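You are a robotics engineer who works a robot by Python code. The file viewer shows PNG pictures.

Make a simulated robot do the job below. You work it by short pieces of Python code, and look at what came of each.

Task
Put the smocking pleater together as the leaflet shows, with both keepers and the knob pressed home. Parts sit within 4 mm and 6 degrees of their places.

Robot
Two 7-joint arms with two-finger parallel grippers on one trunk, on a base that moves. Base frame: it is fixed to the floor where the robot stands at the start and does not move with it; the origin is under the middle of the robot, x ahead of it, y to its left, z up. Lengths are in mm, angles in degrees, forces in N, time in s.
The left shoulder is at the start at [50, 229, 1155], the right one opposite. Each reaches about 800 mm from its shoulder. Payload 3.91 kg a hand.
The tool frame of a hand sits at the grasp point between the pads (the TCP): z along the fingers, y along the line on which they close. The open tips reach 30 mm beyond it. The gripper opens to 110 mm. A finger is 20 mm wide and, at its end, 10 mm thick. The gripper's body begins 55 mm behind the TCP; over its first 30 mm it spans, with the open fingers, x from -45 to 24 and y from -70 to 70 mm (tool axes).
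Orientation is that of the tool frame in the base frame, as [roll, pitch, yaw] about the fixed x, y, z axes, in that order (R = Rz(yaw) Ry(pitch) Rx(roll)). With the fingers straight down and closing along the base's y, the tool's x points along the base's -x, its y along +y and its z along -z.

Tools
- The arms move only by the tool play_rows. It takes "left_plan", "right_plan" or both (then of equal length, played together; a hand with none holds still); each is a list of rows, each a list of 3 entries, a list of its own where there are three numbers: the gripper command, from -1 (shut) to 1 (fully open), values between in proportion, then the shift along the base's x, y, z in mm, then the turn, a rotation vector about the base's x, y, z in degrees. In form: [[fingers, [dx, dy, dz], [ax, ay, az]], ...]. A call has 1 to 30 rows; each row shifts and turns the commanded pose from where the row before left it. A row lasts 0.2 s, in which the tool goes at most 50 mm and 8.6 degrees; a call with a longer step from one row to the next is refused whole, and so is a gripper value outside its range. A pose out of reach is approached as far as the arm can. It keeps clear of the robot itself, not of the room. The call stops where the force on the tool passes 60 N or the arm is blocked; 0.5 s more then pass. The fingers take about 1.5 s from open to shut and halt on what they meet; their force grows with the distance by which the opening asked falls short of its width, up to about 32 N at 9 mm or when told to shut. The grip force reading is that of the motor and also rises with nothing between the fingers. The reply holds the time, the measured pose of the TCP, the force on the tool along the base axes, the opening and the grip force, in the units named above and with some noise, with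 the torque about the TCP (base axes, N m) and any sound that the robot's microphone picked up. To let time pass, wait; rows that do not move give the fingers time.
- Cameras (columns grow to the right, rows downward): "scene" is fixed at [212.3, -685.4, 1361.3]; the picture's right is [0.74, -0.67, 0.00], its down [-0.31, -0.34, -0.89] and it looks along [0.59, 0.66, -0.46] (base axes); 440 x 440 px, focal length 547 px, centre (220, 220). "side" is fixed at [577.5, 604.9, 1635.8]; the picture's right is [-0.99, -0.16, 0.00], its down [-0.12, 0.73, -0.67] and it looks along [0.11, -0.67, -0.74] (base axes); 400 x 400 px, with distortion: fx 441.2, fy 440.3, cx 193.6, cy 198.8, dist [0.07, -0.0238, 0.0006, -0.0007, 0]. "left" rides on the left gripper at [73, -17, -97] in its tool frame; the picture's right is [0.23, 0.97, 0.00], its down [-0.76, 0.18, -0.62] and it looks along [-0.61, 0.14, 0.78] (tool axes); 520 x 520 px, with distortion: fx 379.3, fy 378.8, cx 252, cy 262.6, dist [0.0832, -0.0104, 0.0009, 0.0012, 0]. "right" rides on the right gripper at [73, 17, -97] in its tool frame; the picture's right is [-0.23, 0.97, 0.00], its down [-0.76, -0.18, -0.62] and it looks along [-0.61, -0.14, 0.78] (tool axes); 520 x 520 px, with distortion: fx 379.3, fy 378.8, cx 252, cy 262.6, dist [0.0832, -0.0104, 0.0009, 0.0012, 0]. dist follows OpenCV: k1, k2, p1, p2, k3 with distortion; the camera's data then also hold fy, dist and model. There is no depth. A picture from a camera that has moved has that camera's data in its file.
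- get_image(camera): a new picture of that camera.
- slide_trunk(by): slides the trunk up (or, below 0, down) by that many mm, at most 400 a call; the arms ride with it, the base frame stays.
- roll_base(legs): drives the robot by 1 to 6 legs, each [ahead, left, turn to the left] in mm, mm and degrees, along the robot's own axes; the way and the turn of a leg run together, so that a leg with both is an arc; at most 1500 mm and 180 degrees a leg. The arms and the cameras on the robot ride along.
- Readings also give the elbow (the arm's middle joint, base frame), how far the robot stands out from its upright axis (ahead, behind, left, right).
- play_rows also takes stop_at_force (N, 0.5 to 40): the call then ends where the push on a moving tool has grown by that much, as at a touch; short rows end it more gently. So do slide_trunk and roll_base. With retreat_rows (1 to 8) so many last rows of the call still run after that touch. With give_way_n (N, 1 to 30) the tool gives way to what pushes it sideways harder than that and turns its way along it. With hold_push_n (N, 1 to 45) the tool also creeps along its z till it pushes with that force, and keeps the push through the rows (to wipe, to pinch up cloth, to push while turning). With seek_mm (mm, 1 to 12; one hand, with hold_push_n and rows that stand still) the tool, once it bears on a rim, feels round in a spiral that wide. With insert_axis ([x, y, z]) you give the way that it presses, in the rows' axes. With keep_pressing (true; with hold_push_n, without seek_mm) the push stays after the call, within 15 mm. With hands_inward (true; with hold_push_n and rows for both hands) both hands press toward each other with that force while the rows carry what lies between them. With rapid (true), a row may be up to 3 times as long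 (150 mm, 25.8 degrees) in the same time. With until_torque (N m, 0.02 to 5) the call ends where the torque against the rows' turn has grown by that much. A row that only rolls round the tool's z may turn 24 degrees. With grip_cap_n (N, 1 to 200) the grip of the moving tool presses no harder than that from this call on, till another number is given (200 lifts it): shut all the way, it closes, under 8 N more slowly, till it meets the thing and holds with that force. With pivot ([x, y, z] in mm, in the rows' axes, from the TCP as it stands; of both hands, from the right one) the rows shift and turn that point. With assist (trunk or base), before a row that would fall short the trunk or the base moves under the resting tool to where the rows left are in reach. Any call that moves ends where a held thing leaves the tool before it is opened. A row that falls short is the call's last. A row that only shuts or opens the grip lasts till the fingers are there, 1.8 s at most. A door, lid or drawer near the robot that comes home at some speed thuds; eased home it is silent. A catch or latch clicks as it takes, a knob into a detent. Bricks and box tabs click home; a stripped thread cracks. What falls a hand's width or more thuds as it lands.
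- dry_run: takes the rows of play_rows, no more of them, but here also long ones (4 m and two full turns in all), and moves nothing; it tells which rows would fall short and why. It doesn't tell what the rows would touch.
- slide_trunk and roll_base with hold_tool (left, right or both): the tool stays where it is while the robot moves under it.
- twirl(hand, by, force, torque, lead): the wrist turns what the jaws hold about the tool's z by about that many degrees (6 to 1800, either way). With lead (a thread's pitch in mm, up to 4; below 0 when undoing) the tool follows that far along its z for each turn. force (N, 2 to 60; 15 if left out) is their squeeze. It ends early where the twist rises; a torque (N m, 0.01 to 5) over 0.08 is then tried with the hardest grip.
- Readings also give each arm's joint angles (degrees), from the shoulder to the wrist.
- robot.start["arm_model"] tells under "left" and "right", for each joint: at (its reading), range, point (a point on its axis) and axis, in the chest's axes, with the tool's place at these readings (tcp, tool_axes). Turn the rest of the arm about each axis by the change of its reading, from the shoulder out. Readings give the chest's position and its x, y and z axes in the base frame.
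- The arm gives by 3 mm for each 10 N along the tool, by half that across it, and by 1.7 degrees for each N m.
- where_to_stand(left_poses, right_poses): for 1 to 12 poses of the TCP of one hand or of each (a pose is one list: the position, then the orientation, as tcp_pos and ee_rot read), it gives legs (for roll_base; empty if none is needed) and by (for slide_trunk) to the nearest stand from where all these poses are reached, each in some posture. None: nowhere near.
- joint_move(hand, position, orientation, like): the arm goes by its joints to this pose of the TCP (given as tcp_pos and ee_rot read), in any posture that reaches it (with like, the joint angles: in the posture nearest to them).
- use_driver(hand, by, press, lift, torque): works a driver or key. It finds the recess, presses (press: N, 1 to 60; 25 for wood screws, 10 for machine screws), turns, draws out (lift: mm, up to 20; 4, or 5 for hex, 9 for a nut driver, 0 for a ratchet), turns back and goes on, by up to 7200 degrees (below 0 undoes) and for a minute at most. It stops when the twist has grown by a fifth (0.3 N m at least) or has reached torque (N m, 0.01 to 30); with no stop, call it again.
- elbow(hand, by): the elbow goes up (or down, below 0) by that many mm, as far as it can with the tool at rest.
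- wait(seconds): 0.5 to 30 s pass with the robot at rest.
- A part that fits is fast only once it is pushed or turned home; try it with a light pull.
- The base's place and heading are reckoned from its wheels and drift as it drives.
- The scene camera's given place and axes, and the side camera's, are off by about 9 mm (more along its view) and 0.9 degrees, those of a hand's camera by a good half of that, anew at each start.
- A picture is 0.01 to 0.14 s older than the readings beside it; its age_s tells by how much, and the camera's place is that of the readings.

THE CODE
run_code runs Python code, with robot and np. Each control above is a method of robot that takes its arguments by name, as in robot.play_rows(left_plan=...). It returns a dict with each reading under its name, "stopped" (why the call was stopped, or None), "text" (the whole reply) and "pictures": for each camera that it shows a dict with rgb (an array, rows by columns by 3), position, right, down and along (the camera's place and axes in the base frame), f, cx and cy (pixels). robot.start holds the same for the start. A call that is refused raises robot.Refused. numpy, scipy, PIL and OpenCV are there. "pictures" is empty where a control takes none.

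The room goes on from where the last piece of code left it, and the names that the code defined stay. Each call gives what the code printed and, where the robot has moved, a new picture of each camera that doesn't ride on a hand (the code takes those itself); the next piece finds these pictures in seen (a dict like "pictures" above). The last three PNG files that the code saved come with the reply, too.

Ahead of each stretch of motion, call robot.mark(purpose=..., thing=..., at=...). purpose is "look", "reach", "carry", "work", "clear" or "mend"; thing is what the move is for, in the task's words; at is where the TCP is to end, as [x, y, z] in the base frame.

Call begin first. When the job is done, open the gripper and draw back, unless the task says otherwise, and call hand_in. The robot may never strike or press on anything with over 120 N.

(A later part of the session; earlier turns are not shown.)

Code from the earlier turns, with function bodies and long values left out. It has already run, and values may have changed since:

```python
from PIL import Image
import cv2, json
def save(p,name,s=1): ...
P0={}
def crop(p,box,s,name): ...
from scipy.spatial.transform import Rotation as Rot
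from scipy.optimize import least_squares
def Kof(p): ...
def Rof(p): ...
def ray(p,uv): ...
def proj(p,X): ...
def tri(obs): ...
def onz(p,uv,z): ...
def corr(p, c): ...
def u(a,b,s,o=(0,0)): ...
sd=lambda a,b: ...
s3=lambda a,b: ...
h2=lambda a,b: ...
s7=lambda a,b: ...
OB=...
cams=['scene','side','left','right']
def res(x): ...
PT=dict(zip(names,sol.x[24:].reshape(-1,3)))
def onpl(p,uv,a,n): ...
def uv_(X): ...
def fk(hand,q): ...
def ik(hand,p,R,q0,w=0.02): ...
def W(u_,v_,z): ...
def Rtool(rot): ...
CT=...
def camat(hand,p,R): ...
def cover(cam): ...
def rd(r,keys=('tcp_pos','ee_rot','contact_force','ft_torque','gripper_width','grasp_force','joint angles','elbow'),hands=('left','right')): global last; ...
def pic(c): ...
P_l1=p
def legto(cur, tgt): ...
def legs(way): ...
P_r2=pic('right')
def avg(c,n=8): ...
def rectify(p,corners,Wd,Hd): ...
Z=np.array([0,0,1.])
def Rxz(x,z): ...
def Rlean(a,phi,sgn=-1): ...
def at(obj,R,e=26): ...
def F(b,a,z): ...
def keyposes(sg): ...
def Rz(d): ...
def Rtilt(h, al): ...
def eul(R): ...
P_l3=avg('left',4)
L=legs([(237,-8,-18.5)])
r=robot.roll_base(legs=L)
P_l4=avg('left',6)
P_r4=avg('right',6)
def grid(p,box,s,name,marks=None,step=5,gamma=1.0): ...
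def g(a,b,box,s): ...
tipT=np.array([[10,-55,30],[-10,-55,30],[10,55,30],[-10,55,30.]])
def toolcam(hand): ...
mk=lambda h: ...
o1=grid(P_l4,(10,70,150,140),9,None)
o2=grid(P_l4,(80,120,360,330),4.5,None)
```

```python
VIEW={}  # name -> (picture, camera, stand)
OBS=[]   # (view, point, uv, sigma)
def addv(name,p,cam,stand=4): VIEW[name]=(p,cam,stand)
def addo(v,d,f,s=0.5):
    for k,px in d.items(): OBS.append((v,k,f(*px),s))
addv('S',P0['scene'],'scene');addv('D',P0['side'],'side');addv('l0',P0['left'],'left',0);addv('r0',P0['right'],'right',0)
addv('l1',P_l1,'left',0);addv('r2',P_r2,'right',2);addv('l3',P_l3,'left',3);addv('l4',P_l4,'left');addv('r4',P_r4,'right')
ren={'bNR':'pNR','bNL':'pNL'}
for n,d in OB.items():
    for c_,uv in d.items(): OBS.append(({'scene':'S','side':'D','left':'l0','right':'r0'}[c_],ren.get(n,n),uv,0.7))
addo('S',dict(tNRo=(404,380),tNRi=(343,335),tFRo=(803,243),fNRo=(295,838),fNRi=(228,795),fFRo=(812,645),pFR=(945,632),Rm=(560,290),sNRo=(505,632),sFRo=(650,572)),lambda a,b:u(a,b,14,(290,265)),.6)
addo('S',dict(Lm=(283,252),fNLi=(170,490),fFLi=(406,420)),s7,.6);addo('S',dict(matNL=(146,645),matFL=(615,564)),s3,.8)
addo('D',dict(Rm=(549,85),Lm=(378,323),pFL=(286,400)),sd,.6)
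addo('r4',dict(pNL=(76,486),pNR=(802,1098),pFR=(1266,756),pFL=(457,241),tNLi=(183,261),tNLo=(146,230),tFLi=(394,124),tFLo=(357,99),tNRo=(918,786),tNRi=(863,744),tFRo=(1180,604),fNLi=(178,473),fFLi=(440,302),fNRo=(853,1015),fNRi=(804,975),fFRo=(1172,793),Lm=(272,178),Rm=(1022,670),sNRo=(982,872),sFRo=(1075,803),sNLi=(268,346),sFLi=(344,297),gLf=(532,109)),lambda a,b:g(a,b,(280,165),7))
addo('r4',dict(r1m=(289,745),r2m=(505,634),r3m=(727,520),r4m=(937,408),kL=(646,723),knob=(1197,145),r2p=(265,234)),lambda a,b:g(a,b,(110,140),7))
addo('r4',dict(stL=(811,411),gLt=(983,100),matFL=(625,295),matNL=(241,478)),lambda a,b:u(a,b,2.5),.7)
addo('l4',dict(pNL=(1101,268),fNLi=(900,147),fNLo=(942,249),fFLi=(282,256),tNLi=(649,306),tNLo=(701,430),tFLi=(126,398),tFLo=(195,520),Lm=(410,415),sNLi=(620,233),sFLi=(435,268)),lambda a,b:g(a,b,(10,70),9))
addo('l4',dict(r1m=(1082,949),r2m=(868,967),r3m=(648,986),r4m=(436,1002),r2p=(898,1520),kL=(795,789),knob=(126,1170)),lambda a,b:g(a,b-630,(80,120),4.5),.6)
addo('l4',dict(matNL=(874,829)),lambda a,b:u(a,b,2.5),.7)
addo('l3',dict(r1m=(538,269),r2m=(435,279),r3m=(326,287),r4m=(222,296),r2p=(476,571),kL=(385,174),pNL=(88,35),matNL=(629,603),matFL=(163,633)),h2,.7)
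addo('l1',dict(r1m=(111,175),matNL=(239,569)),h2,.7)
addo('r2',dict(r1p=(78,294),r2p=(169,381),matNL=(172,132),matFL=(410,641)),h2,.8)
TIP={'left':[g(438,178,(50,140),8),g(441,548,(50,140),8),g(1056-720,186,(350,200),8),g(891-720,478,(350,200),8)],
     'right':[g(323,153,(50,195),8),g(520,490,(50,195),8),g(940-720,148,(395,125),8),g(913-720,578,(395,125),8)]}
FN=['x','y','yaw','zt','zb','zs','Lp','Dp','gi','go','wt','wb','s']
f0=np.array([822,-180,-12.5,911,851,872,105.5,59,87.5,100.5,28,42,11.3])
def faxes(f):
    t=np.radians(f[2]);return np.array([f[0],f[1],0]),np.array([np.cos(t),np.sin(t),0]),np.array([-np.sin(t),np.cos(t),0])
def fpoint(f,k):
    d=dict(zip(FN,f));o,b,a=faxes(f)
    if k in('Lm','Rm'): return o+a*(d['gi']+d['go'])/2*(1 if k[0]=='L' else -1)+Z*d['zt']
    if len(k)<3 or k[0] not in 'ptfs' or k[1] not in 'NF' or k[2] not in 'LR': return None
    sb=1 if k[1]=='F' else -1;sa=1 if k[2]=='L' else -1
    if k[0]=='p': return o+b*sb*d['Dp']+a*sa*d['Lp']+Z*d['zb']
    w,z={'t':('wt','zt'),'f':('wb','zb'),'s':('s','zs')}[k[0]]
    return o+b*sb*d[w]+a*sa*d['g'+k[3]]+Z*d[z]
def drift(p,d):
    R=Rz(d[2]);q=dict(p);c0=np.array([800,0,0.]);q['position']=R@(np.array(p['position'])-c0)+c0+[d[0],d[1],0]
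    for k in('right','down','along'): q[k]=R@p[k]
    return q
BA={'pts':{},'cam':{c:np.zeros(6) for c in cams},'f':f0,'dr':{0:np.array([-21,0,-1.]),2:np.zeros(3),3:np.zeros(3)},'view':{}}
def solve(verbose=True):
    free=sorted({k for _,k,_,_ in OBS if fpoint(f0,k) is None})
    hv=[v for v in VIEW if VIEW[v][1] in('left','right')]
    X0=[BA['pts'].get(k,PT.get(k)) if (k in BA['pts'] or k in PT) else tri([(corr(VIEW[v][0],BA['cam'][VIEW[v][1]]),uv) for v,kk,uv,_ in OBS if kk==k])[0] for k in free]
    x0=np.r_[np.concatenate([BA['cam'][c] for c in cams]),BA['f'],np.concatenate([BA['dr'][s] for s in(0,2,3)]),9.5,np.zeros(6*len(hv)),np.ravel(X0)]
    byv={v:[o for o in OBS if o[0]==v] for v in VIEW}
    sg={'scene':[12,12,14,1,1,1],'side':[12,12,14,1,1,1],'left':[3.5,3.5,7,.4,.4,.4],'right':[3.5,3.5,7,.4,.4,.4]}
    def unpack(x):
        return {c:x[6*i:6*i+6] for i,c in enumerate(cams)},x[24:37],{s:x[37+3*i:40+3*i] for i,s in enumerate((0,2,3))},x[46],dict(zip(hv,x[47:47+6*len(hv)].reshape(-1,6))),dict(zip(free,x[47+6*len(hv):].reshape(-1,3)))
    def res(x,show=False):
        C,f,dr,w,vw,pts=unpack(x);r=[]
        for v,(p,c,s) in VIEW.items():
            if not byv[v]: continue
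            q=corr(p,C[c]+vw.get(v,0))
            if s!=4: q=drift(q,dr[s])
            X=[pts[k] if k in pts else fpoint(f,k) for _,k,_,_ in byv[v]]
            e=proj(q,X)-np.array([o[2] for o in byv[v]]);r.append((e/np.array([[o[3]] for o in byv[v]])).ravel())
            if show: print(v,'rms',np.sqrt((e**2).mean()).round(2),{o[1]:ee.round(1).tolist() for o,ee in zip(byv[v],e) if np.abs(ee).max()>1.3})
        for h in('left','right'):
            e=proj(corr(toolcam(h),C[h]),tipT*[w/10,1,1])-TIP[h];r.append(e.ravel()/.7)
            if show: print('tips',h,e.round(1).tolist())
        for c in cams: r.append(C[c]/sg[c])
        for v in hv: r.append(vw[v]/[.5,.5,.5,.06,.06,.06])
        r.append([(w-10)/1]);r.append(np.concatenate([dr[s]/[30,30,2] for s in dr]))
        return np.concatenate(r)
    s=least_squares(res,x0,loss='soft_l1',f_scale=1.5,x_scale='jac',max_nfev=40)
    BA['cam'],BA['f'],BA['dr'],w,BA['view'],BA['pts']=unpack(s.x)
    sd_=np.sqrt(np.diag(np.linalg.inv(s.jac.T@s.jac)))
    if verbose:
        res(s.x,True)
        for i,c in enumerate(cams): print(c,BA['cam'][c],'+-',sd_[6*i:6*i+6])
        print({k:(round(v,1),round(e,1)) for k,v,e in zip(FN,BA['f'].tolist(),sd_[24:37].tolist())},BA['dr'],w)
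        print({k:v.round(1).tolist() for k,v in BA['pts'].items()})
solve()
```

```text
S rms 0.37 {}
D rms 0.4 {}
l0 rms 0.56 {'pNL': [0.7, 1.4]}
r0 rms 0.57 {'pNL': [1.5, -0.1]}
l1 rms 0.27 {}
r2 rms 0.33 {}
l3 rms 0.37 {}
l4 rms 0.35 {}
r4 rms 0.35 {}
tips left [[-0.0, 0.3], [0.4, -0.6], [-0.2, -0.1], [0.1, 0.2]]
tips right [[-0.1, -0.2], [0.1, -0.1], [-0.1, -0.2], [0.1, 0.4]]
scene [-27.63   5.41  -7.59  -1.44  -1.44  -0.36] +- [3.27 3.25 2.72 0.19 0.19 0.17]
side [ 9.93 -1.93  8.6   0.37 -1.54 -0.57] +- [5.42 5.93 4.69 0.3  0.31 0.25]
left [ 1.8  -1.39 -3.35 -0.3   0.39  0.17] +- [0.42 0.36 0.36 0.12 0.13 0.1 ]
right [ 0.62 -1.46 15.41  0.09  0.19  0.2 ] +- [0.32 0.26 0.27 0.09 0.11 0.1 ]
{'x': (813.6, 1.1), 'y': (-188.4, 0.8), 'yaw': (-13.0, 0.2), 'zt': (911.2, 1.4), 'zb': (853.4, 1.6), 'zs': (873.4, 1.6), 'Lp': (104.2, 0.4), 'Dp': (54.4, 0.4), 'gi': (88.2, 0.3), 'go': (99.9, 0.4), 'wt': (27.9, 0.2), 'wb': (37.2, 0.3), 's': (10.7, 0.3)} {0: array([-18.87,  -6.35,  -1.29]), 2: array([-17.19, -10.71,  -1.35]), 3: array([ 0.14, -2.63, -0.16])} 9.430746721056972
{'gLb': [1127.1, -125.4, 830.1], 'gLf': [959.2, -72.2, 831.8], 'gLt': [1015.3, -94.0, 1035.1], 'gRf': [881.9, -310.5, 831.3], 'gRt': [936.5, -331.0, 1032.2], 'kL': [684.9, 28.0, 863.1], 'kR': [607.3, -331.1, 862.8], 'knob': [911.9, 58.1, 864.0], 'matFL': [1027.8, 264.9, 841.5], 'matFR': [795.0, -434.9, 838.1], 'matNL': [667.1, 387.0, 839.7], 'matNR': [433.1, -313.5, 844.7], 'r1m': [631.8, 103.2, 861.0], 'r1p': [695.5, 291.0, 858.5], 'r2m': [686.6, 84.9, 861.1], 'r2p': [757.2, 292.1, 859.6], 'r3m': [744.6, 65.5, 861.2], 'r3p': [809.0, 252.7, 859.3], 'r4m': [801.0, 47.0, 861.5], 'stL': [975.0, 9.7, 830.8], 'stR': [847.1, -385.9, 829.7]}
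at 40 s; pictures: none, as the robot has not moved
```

```python
from scipy.spatial.transform import Slerp
def cam(p,c): return corr(p,BA['cam'][c])
def camsim(hand,p,R): return corr(camat(hand,p,R),BA['cam'][hand])
def F(b,a,z):
    o,bb,aa=faxes(BA['f']);return o+b*bb+a*aa+z*Z
def toF(X):
    o,bb,aa=faxes(BA['f']);return np.array([(X-o)@bb,(X-o)@aa,X[2]])
_,Bv,A=faxes(BA['f'])
def meas(hand,n=6):
    rs=[robot.get_image(camera=hand) for _ in range(n)]
    if hand+'_tcp_pos' in rs[0]:
        return np.mean([r[hand+'_tcp_pos'] for r in rs],0),Rot.from_matrix([Rtool(r[hand+'_ee_rot']) for r in rs]).mean().as_matrix()
    R=Rot.from_matrix([Rof(r['pictures'][hand]).T@CTn[hand][1] for r in rs]).mean().as_matrix()
    return np.mean([r['pictures'][hand]['position'] for r in rs],0)-R@CTn[hand][0],R
print(robot.get_image(camera='left').keys())
def gw(w): return float(np.clip(w/55-1,-1,1))
def dense(poses,blend=40):
    P=np.array([p[0] for p in poses],float);Rs=Rot.from_matrix([p[1] for p in poses]);G_=np.array([p[2] for p in poses],float)
    n=len(poses)-1;t=np.linspace(0,n,200*n+1)
    X=np.array([np.interp(t,range(n+1),P[:,k]) for k in range(3)]).T
    for i in range(1,n):
        l0,l1=np.linalg.norm(P[i]-P[i-1]),np.linalg.norm(P[i+1]-P[i])
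        if min(l0,l1)<1: continue
        b=min(blend,.45*l0,.45*l1);t0,t1=i-b/l0,i+b/l1
        a0=P[i]+(P[i-1]-P[i])*b/l0;a1=P[i]+(P[i+1]-P[i])*b/l1
        m=(t>=t0)&(t<=t1);s=np.interp(t[m],[t0,i,t1],[0,.5,1])[:,None]
        X[m]=(1-s)**2*a0+2*s*(1-s)*P[i]+s**2*a1
    return X,Slerp(range(n+1),Rs)(t),np.interp(t,range(n+1),G_)
def cost(X,Rs,mm,deg):
    d=np.linalg.norm(np.diff(X,axis=0),axis=1);a=np.degrees((Rs[1:]*Rs[:-1].inv()).magnitude())
    return np.r_[0,np.cumsum(np.maximum(d/mm,a/deg)+1e-9)]
def mkrows(poses,N=None,mm=40,deg=7.5,blend=40):
    X,Rs,G_=dense(poses,blend);s=cost(X,Rs,mm,deg)
    need=int(np.ceil(s[-1]+1)) if s[-1]>1 else 1
    if N is None: return need
    w=np.ones(N)
    if N>=3: w[0]=.6;w[-1]=.4
    k=np.r_[0,np.cumsum(w)]/w.sum()*s[-1];idx=np.clip(np.searchsorted(s,k-1e-12),0,len(s)-1);idx[0]=0;idx[-1]=len(s)-1
    return [[float(G_[j]),(X[j]-X[i]).tolist(),np.degrees((Rs[j]*Rs[i].inv()).as_rotvec()).tolist()] for i,j in zip(idx[:-1],idx[1:])]
GR={'left':1.,'right':1.}
CMD={}
def plan(left=None,right=None,mm=40,deg=7.5,blend=40,N=None):
    ps={h:[(*CMD[h],GR[h])]+w for h,w in(('left',left),('right',right)) if w}
    N=N or max(mkrows(p,None,mm,deg,blend) for p in ps.values())
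    return {h+'_plan':mkrows(p,N,mm,deg,blend) for h,p in ps.items()},ps
def go(left=None,right=None,mm=40,deg=7.5,blend=40,N=None,dry=False,**kw):
    pl,ps=plan(left,right,mm,deg,blend,N)
    if dry: r=robot.dry_run(**pl);print(len(list(pl.values())[0]),'rows:',r['text']);return r
    r=robot.play_rows(**pl,**kw);rd(r,hands=tuple(ps))
    for h,p in ps.items():
        GR[h]=p[-1][2]
        CMD[h]=(np.array(p[-1][0],float),p[-1][1]) if r['stopped'] is None else (np.array(r[h+'_tcp_pos']),Rtool(r[h+'_ee_rot']))
        print(h,'off target',(np.array(r[h+'_tcp_pos'])-p[-1][0]).round(1),np.degrees(Rot.from_matrix(Rtool(r[h+'_ee_rot'])@p[-1][1].T).as_rotvec()).round(2))
    return r
def wristd(hand,p,R):
    Rb=Rz(last['robot x, y, heading'][2]);sh=np.array(last['chest position'])+Rb@[50,229 if hand=='left' else -229,0]
    return np.linalg.norm(p-R[:,2]*190-sh)
for yw in (10,20,30):
  for cz,ca,al in ((1010,-280,8),(1050,-280,14),(1080,-270,20)):
    R=Rtilt(Rz(-yw)@A,al);p=F(-10,ca,cz)-R@CT['right'][0];c=camsim('right',p,R)
    print(yw,cz,toF(p).round(),round(wristd('right',p,R)),proj(c,[F(0,-100,911),F(0,-100,853),F(0,88,911),F(0,-100,960)]).round().tolist())
```

```text
dict_keys(['stopped', 'text', 'taken', 'pictures'])
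10 1010 [ -12. -192.  924.] 630 [[243.0, 140.0], [267.0, 229.0], [201.0, 31.0], [212.0, 20.0]]
10 1050 [ -13. -202.  956.] 616 [[252.0, 162.0], [272.0, 232.0], [203.0, 28.0], [227.0, 70.0]]
10 1080 [ -15. -202.  978.] 605 [[259.0, 169.0], [275.0, 228.0], [202.0, 13.0], [238.0, 93.0]]
20 1010 [   3. -193.  924.] 614 [[181.0, 161.0], [216.0, 246.0], [126.0, 57.0], [132.0, 47.0]]
20 1050 [   0. -202.  956.] 598 [[197.0, 181.0], [227.0, 248.0], [130.0, 55.0], [159.0, 95.0]]
20 1080 [  -3. -202.  978.] 585 [[210.0, 187.0], [236.0, 242.0], [131.0, 42.0], [178.0, 116.0]]
30 1010 [  18. -197.  924.] 597 [[118.0, 188.0], [167.0, 269.0], [48.0, 87.0], [51.0, 77.0]]
30 1050 [  14. -205.  956.] 580 [[144.0, 207.0], [184.0, 269.0], [57.0, 87.0], [92.0, 125.0]]
30 1080 [   8. -204.  978.] 567 [[164.0, 211.0], [198.0, 262.0], [62.0, 76.0], [120.0, 145.0]]
at 40 s; pictures: none, as the robot has not moved
```

```python
CTn={h:(CT[h][0],Rof(toolcam(h))) for h in CT}
for h in ('left','right'):
    CMD[h]=meas(h,8);print(h,CMD[h][0],eul(CMD[h][1]),last[h+'_tcp_pos'])
pts=BA['pts'];r1c=(pts['r1m']+pts['r1p'])/2;r1c[2]=861
RD=pts['r2p']-pts['r2m'];RD[2]=0;RD/=np.linalg.norm(RD);print(np.degrees(np.arctan2(RD[0],RD[1])))
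Rg=Rlean(RD,0)
pL=r1c-48*RD+Z*(25+115)
Robs=Rtilt(Rz(-22)@A,16);pobs=F(-14,-280,1060)-Robs@CT['right'][0]
mid=(CMD['right'][0]+pobs)/2+[15,-10,20]
Rm_=Slerp([0,1],Rot.from_matrix([CMD['right'][1],Robs]))(.5).as_matrix()
args=dict(left=[(pL,Rg,gw(46))],right=[(mid,Rm_,1),(pobs,Robs,1)])
r=go(**args,dry=True)
```

```text
left [ 650.13  -59.42 1181.31] [179.97168187820418, 0.0013158680959854425, -126.5922416664837] [652.0, -59.3, 1182.3]
right [ 542.55 -335.05 1195.36] [-179.42337970483976, -80.11423310311199, 45.824192348400274] [543.0, -333.7, 1196.8]
18.82461609535756
10 rows: every row is in reach
at 40 s; pictures: scene, side
```

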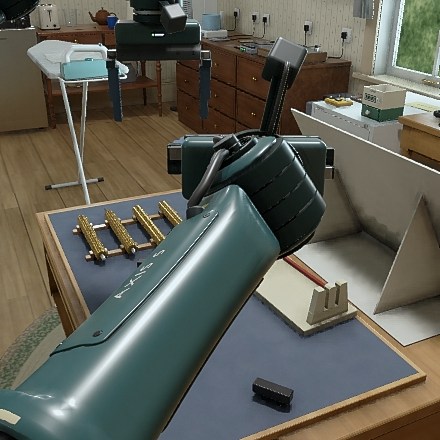

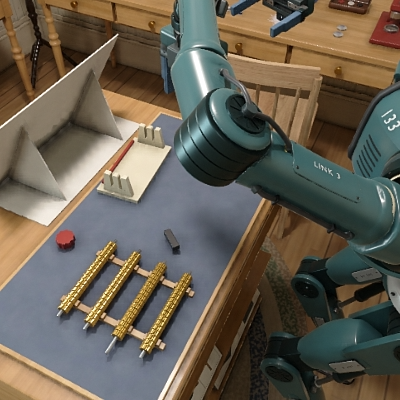

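```python
robot.mark(purpose='reach',thing='first plain roller',at=pL.round().tolist())
r=go(**args)
P_l5=avg('left',8);P_r5=avg('right',8)
for h in ('left','right'): print(h,meas(h)[0]-CMD[h][0])
save(P_l5,'l.png',2.5);save(P_r5,'r.png',2.5)
```

```text
t 42.0 stopped None base [197.7, -7.8, -18.4] out [729.0, 295.0, 580.0, 434.0] chest [199.3, -9.6, 1156.5]
left {'tcp_pos': [648.9, 152.1, 1003.1], 'ee_rot': [180.0, -0.3, -108.9], 'contact_force': [-0.5, -0.2, 0.7], 'ft_torque': [0.01, 0.01, -0.05], 'gripper_width': 45.4, 'grasp_force': 0.0, 'joint angles': [115.7, 69.5, -112.4, 121.2, -81.4, 86.9, -40.6], 'elbow': [518.6, 422.8, 1204.1]}
right {'tcp_pos': [765.1, -385.7, 962.7], 'ee_rot': [-179.4, -73.9, 54.5], 'contact_force': [0.8, 0.9, 0.0], 'ft_torque': [0.01, 0.0, 0.01], 'gripper_width': 110.0, 'grasp_force': 0.2, 'joint angles': [77.5, 31.9, -95.2, 40.6, -8.0, 61.9, -99.5], 'elbow': [380.7, -464.3, 1091.1]}
left off target [0.7 0.4 2.1] [-0.28  0.1  -0.08]
right off target [-0.   2.7 -0.4] [0.01 0.19 0.04]
left [-1.24 -0.3   1.05]
right [ 0.58  2.12 -0.25]
at 42 s; pictures: scene, side, l.png, r.png
```

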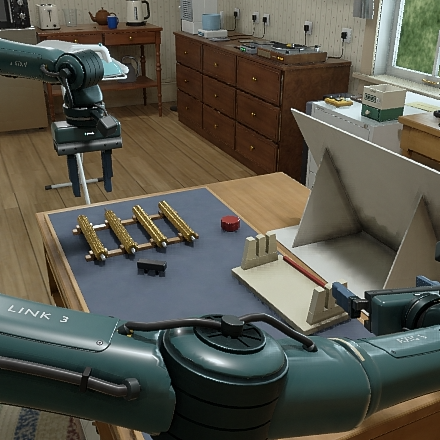

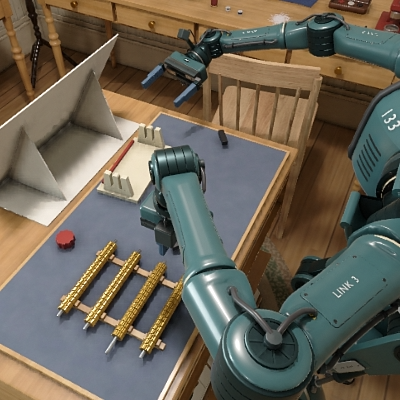

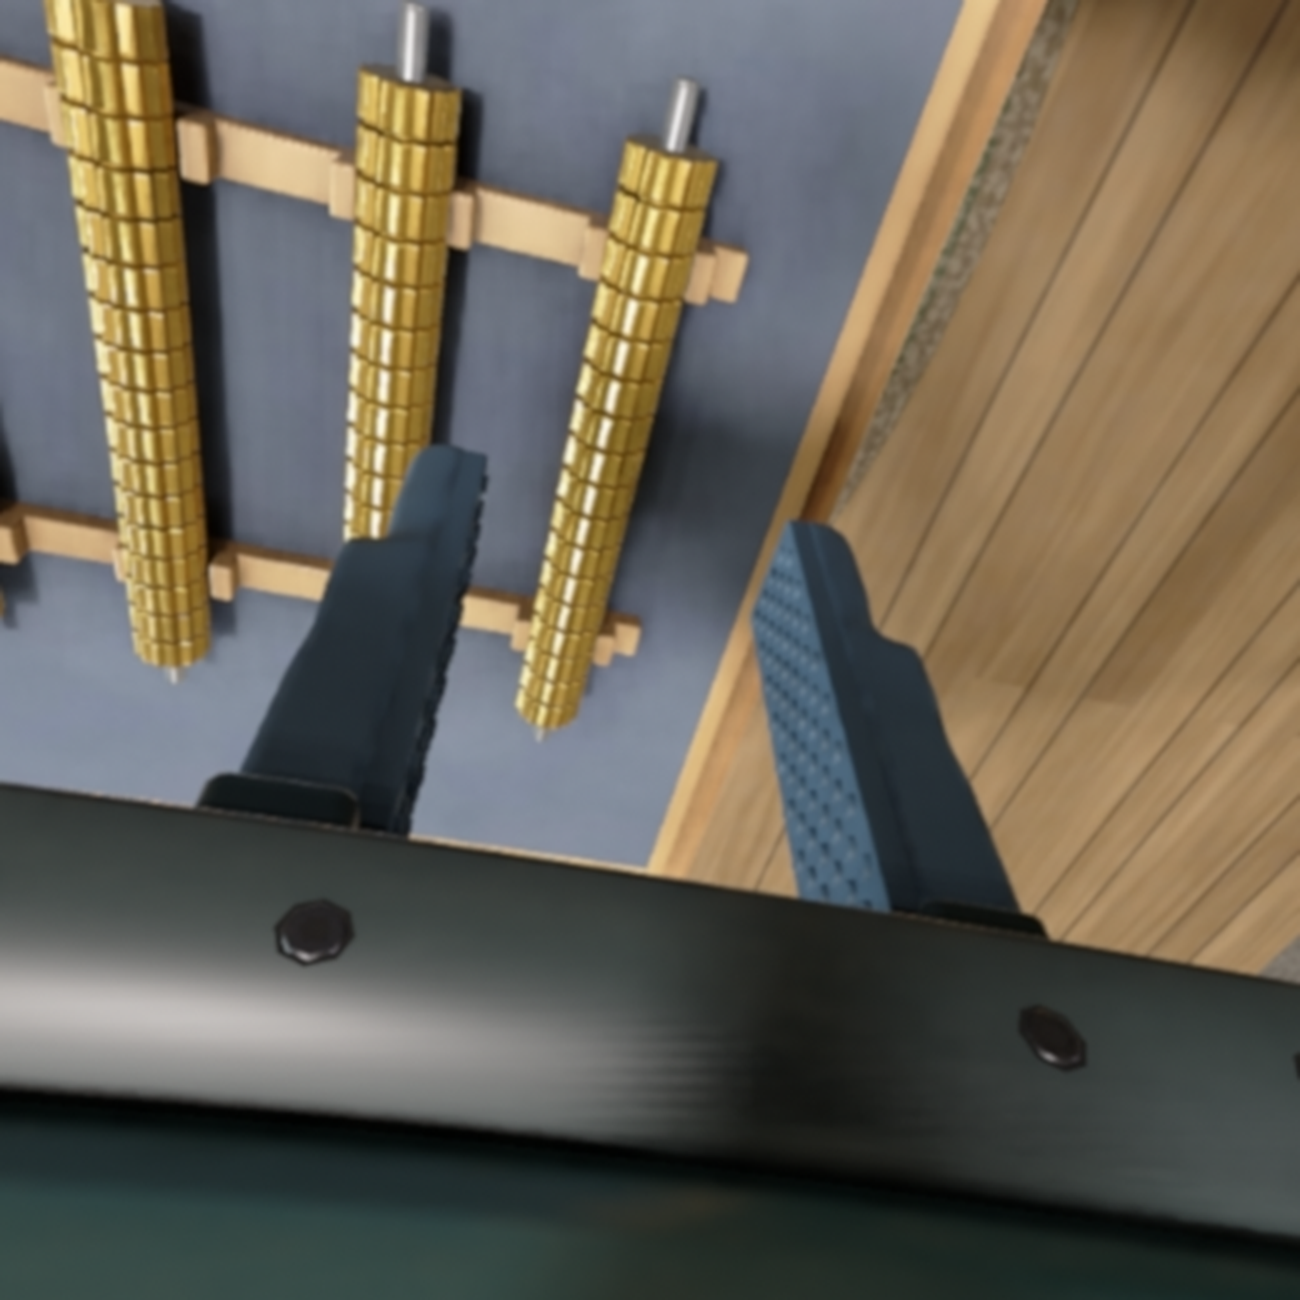

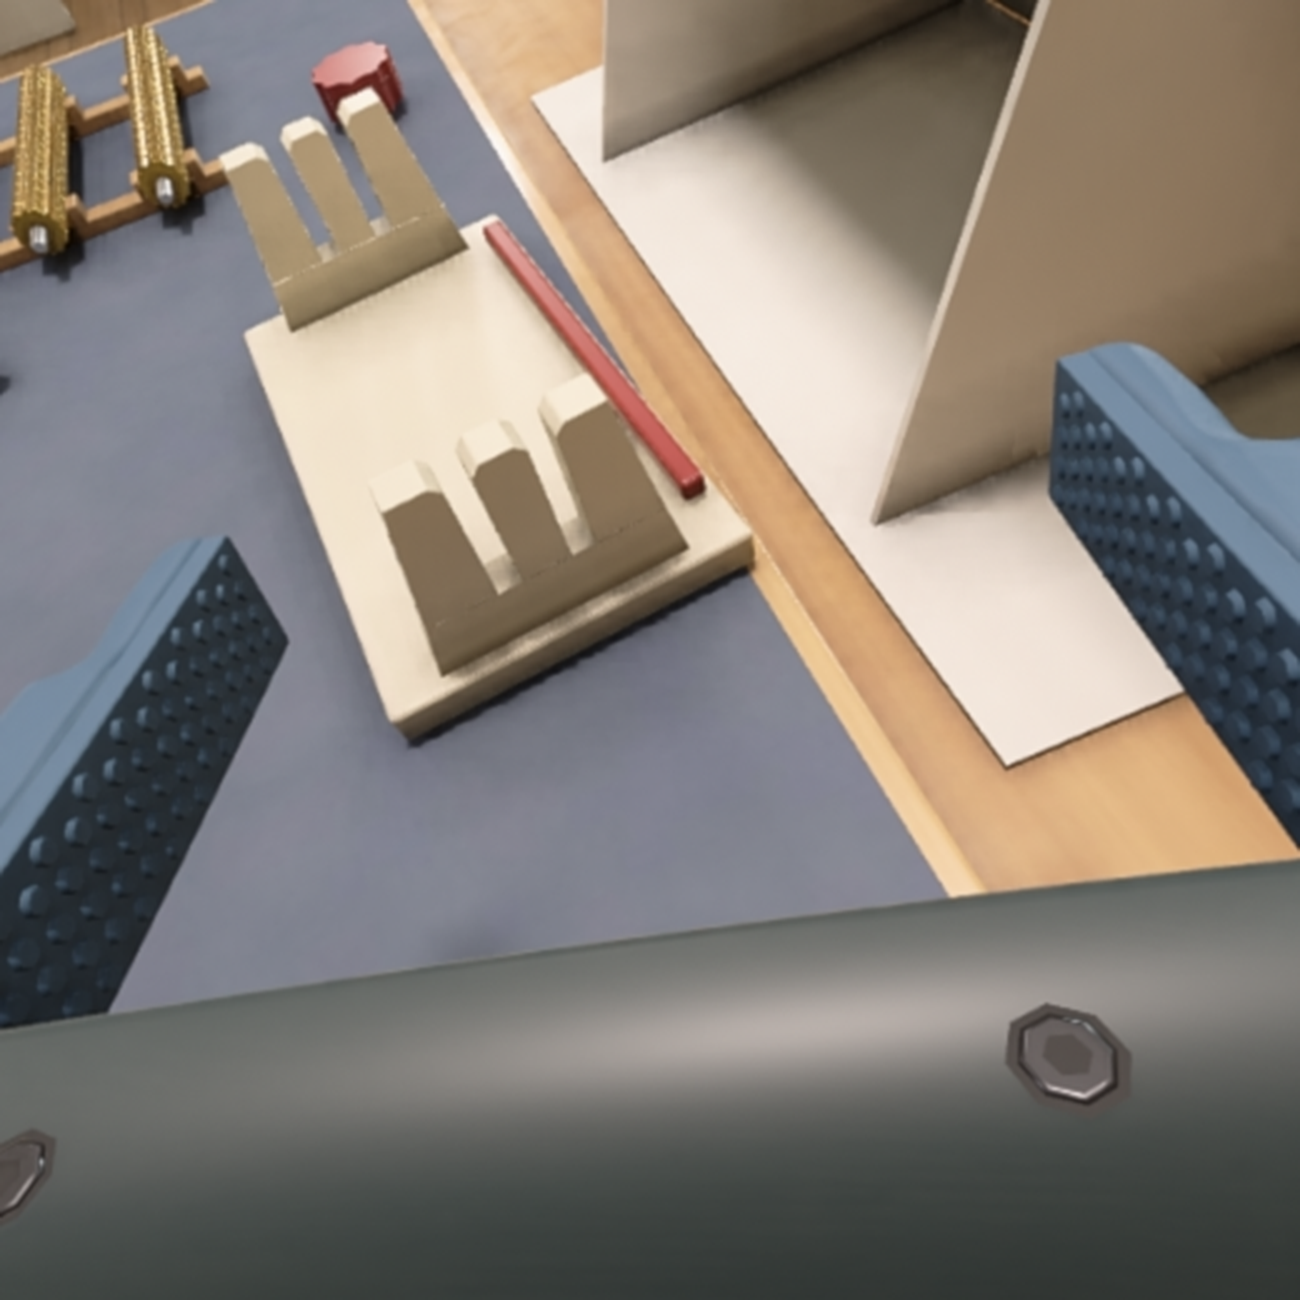

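```python
ps=[pic('left') for _ in range(8)]
print(np.std([p['position'] for p in ps],0),np.std([p['along'] for p in ps],0)*57, robot.get_image(camera='left')['text'])
def frame_marks(c):
    ks=[a+b+s+d for a in 'tfs' for b in 'NF' for s in 'LR' for d in 'io']+['pNL','pNR','pFL','pFR']
    return [proj(c,fpoint(BA['f'],k)) for k in ks]
c=cam(P_r5,'right')
grid(P_r5,(135,135,310,305),8,'a.png',frame_marks(c));grid(P_r5,(0,10,210,150),7,'b.png',frame_marks(c)+[proj(c,BA['pts'][k]) for k in('r3m','r4m','knob')])
c=cam(P_l5,'left')
grid(P_l5,(130,0,310,305),5,'c.png',[proj(c,BA['pts'][k]) for k in('r1m','r1p','r2m','r3p')])
```

```text
[0. 0. 0.] [0. 0. 0.] taken
at 42 s; pictures: a.png, b.png, c.png
```

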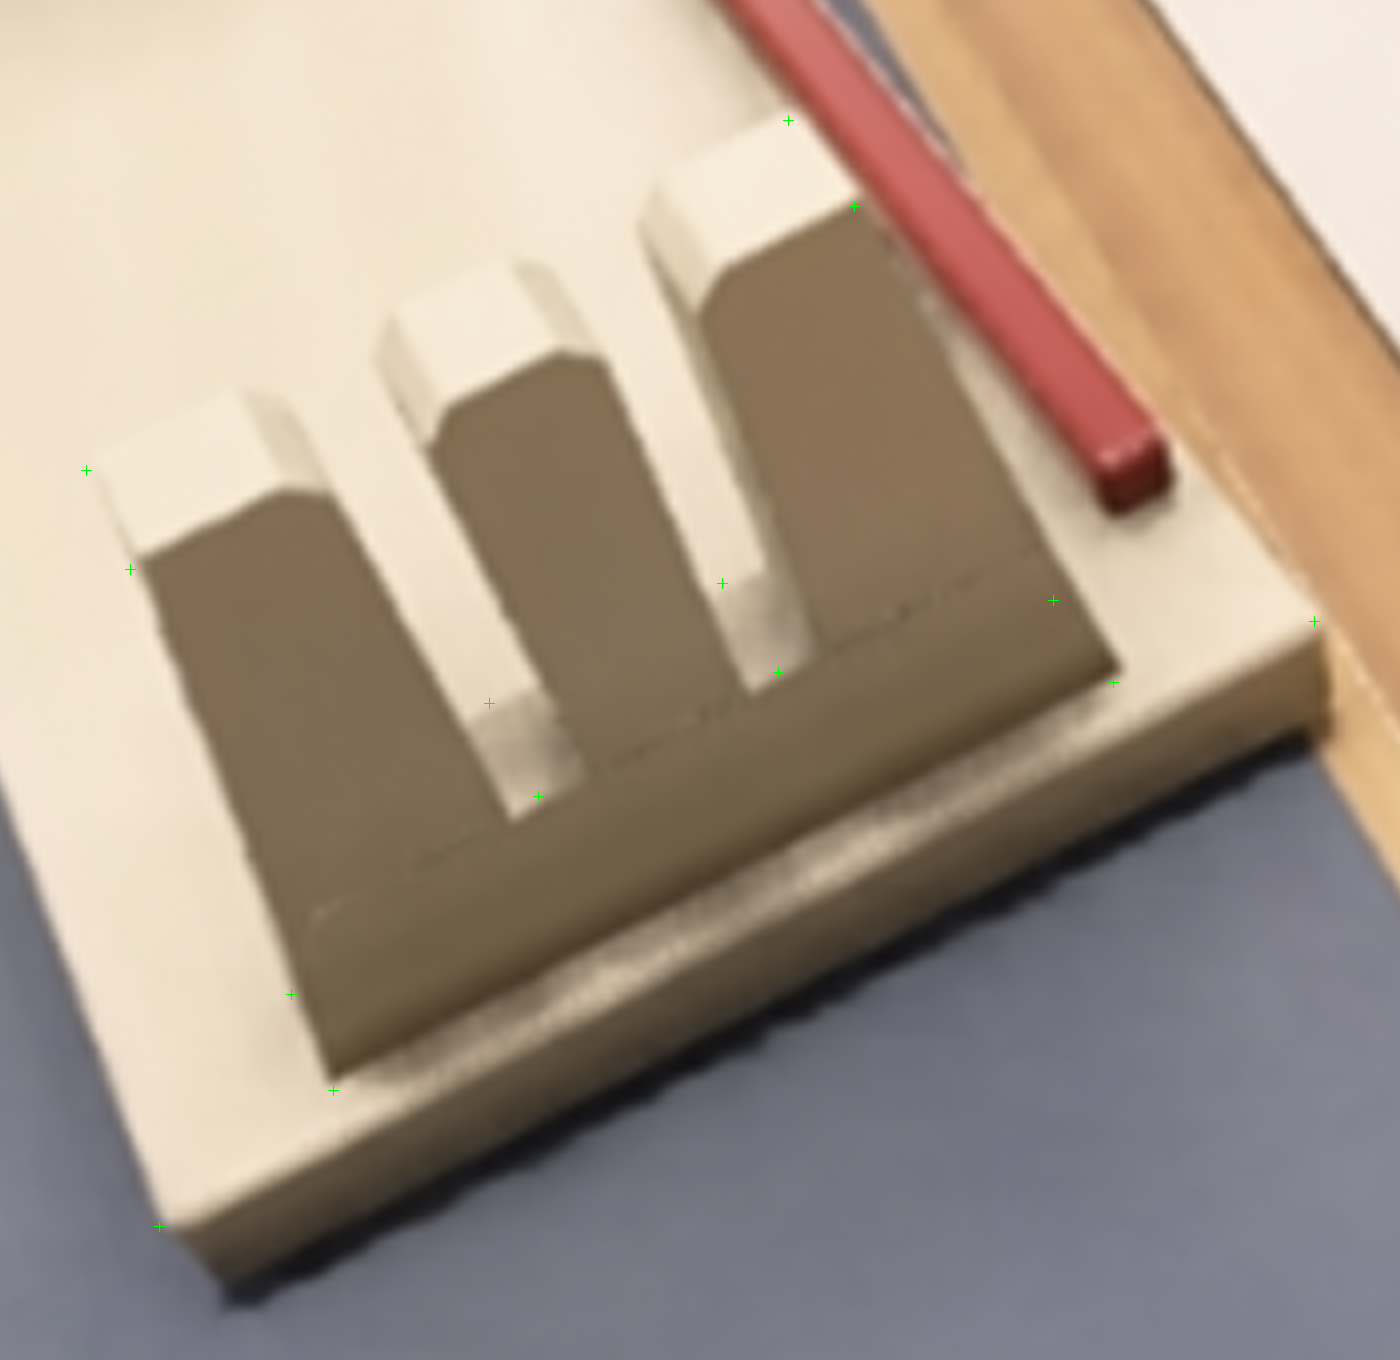

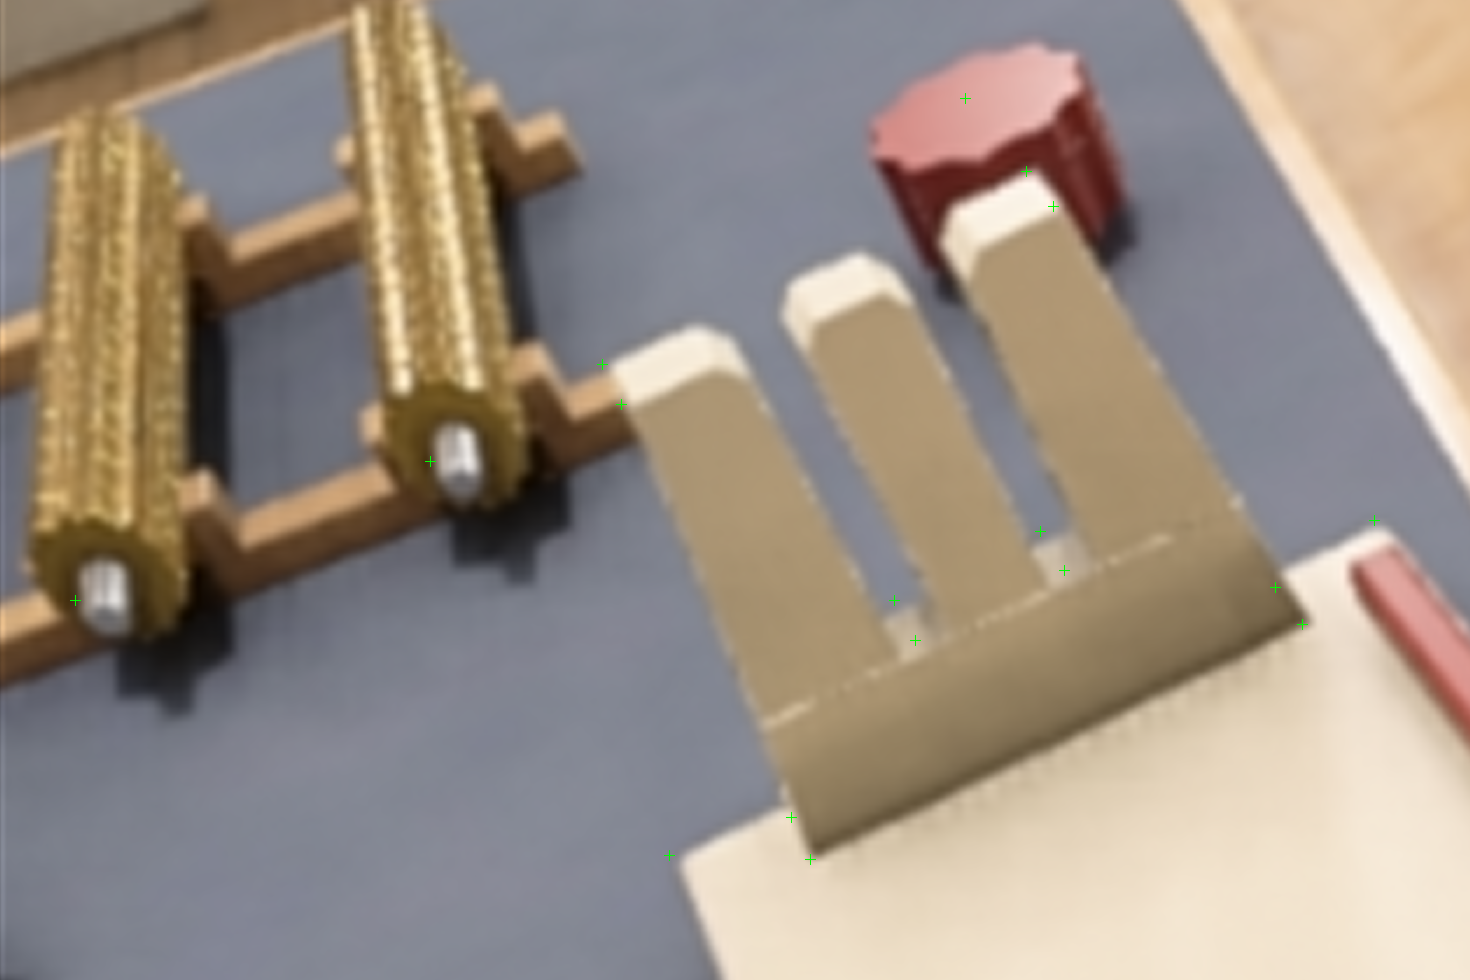

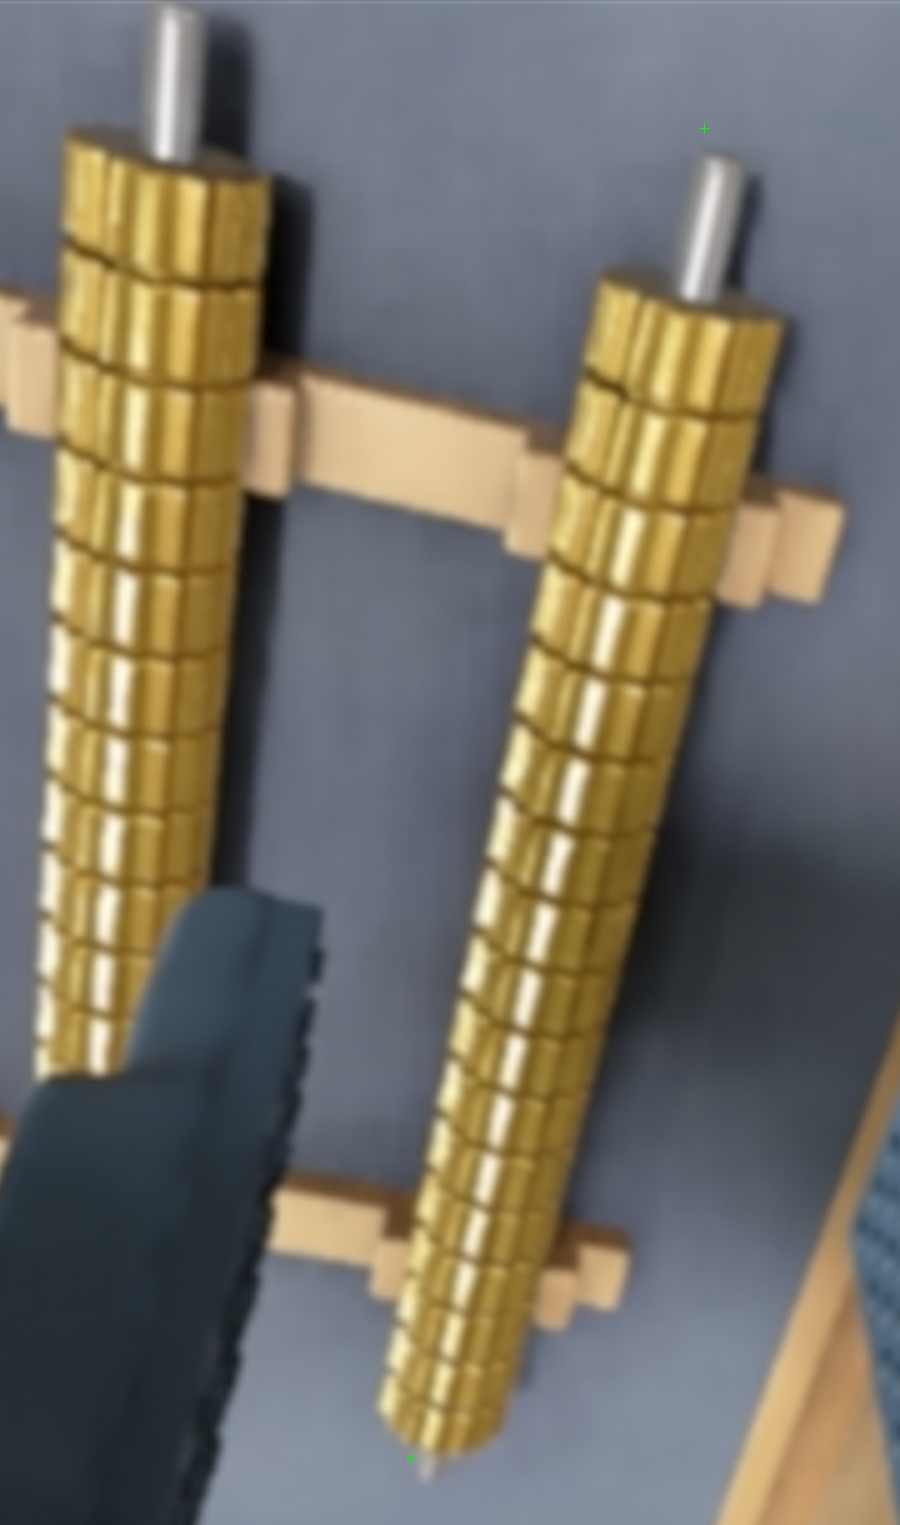

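```python
addv('r5',P_r5,'right');addv('l5',P_l5,'left')
addo('r5',dict(tNRo=(140,559),tFRo=(862,201),tNRi=(96,463),tFRi=(795,108),fNRo=(332,1083),fFRo=(1122,671),pNR=(168,1230),pFR=(1330,625),sNRo=(550,803),sFRo=(785,678),Rm=(480,331)),lambda a,b:g(a,b,(135,135),8),.4)
addo('r5',dict(tNLi=(629,409),tNLo=(608,366),tFLi=(1057,205),tFLo=(1031,167),fNLi=(815,857),fFLi=(1310,622),pNL=(679,861),pFL=(1388,526),sNLi=(922,652),sFLi=(1072,580),Lm=(845,290),r3m=(108,614),r4m=(462,478),knob=(977,107)),lambda a,b:g(a,b,(0,10),7),.4)
addo('r5',dict(stL=(530,99),gLf=(606,162),gRf=(876,525),stR=(1007,766)),lambda a,b:u(a,b,2.5),.8)
addo('l5',dict(r1m=(723,158),r1p=(430,1469)),lambda a,b:g(a,b,(130,0),5),.6)
addo('l5',dict(r3p=(174,679),r2m=(415,4)),lambda a,b:u(a,b,2.5),.8)
# rack rail ends (top centres of the stubs)
addo('l5',dict(kk1=(808,550),kk2=(602,1277)),lambda a,b:g(a,b,(130,0),5),.7)
addo('l4',dict(kk1=(1148,1050),kk2=(1131,1357),kk3=(398,1108),kk4=(477,1398)),lambda a,b:g(a,b-630,(80,120),4.5),.8)
addo('r4',dict(kk1=(187,728),kk2=(81,487),kk3=(957,337),kk4=(780,147)),lambda a,b:g(a,b,(110,140),7),.7)
addo('r5',dict(kk4=(540,130)),lambda a,b:g(a,b,(0,10),7),.7)
solve();_,Bv,A=faxes(BA['f'])
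print(BA['view'])
def vcam(v):
    p,c,s=VIEW[v];return corr(p,BA['cam'][c]+BA['view'].get(v,0))
def roller_marks(c,ctr,d,r=11,L=85,tipp=99,every=1):
    n=np.cross(d,Z);n/=np.linalg.norm(n);up=np.cross(n,d);M=[]
    for s in np.arange(-L,L+1,10*every):
        X=ctr+d*s;v=c['position']-X;t0=np.arctan2(v@up,v@n);t=t0+np.linspace(-1.5,1.5,13)
        M.append(proj(c,X+r*(np.outer(np.cos(t),n)+np.outer(np.sin(t),up))))
    t=np.linspace(0,2*np.pi,17)
    for s in(-99,tipp): M.append(proj(c,ctr+d*s+2.8*(np.outer(np.cos(t),n)+np.outer(np.sin(t),up))))
    return M
pts=BA['pts'];r1c=(pts['r1m']+pts['r1p'])/2;d1=pts['r1p']-pts['r1m'];print(r1c,np.linalg.norm(d1),d1);d1[2]=0;d1/=np.linalg.norm(d1);print(np.degrees(np.arctan2(d1[0],d1[1])))
grid(P_l5,(130,0,310,305),5,'c.png',roller_marks(vcam('l5'),r1c,d1,every=1))
```

```text
S rms 0.45 {}
D rms 0.42 {'stR': [1.4, 0.4]}
l0 rms 0.65 {'pNL': [-0.1, 1.6]}
r0 rms 0.75 {'pNL': [2.0, 0.1]}
l1 rms 0.28 {}
r2 rms 0.37 {}
l3 rms 0.46 {}
l4 rms 0.35 {}
r4 rms 0.4 {}
r5 rms 0.46 {'Lm': [-1.5, -0.3]}
l5 rms 0.13 {}
tips left [[0.2, 0.2], [0.5, -0.7], [-0.3, 0.1], [-0.0, 0.3]]
tips right [[-0.1, -0.6], [0.1, -0.5], [-0.0, 0.1], [0.2, 0.7]]
scene [-27.62   3.49 -10.09  -1.28  -1.34  -0.24] +- [3.   2.97 2.01 0.17 0.17 0.16]
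side [ 8.69  5.43  3.23  0.09 -1.64 -0.44] +- [4.97 5.34 3.74 0.28 0.28 0.23]
left [ 1.3  -1.37 -3.43 -0.31  0.22  0.2 ] +- [0.37 0.34 0.35 0.11 0.11 0.09]
right [ 1.16 -1.47 15.45  0.09  0.37  0.35] +- [0.25 0.24 0.27 0.08 0.08 0.09]
{'x': (813.6, 0.5), 'y': (-187.3, 0.5), 'yaw': (-12.7, 0.1), 'zt': (910.7, 0.6), 'zb': (852.4, 0.7), 'zs': (871.6, 0.7), 'Lp': (104.8, 0.3), 'Dp': (54.8, 0.2), 'gi': (88.3, 0.2), 'go': (99.9, 0.2), 'wt': (28.0, 0.1), 'wb': (37.5, 0.2), 's': (10.7, 0.2)} {0: array([-21.02,  -4.61,  -1.21]), 2: array([-18.89,  -3.57,  -1.41]), 3: array([-0.7 , -1.19, -0.13])} 9.430337359765925
{'gLb': [1128.0, -123.4, 828.2], 'gLf': [960.1, -70.0, 829.3], 'gLt': [1016.3, -91.2, 1033.8], 'gRf': [880.7, -310.5, 830.5], 'gRt': [937.3, -329.7, 1032.0], 'kL': [684.1, 30.1, 860.9], 'kR': [606.5, -331.1, 862.3], 'kk1': [621.9, 150.2, 846.8], 'kk2': [660.1, 264.5, 845.6], 'kk3': [835.5, 81.8, 844.7], 'kk4': [870.3, 192.7, 846.8], 'knob': [911.6, 60.6, 862.1], 'matFL': [1027.7, 268.9, 839.2], 'matFR': [794.7, -435.2, 838.0], 'matNL': [665.1, 391.6, 836.8], 'matNR': [431.2, -313.3, 845.3], 'r1m': [630.5, 105.7, 858.5], 'r1p': [693.6, 295.1, 856.6], 'r2m': [685.7, 87.4, 858.7], 'r2p': [756.0, 296.0, 857.2], 'r3m': [744.8, 68.4, 857.4], 'r3p': [808.0, 256.9, 857.6], 'r4m': [801.8, 49.9, 857.2], 'stL': [974.8, 12.3, 829.0], 'stR': [844.4, -386.3, 830.4]}
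{'l0': array([ 0.03, -0.01, -0.03,  0.  , -0.01,  0.01]), 'r0': array([ 0.15, -0.09, -0.13, -0.01, -0.03,  0.  ]), 'l1': array([-0.16, -0.11, -0.17, -0.01,  0.03, -0.  ]), 'r2': array([-0.  , -0.05,  0.06, -0.01,  0.  , -0.  ]), 'l3': array([-0.  ,  0.12, -0.15, -0.  ,  0.  ,  0.  ]), 'l4': array([ 0.05,  0.43, -0.05,  0.03, -0.03,  0.01]), 'r4': array([-0.14,  0.31,  0.06,  0.1 , -0.  ,  0.02]), 'r5': array([-0.13,  0.22,  0.14, -0.03,  0.04,  0.02]), 'l5': array([-0.6 , -0.3 , -0.09, -0.02,  0.04,  0.  ])}
[662.06 200.41 857.53] 199.5756889529405 [ 63.05 189.34  -1.95]
18.41765756359906
at 42 s; pictures: c.png
```

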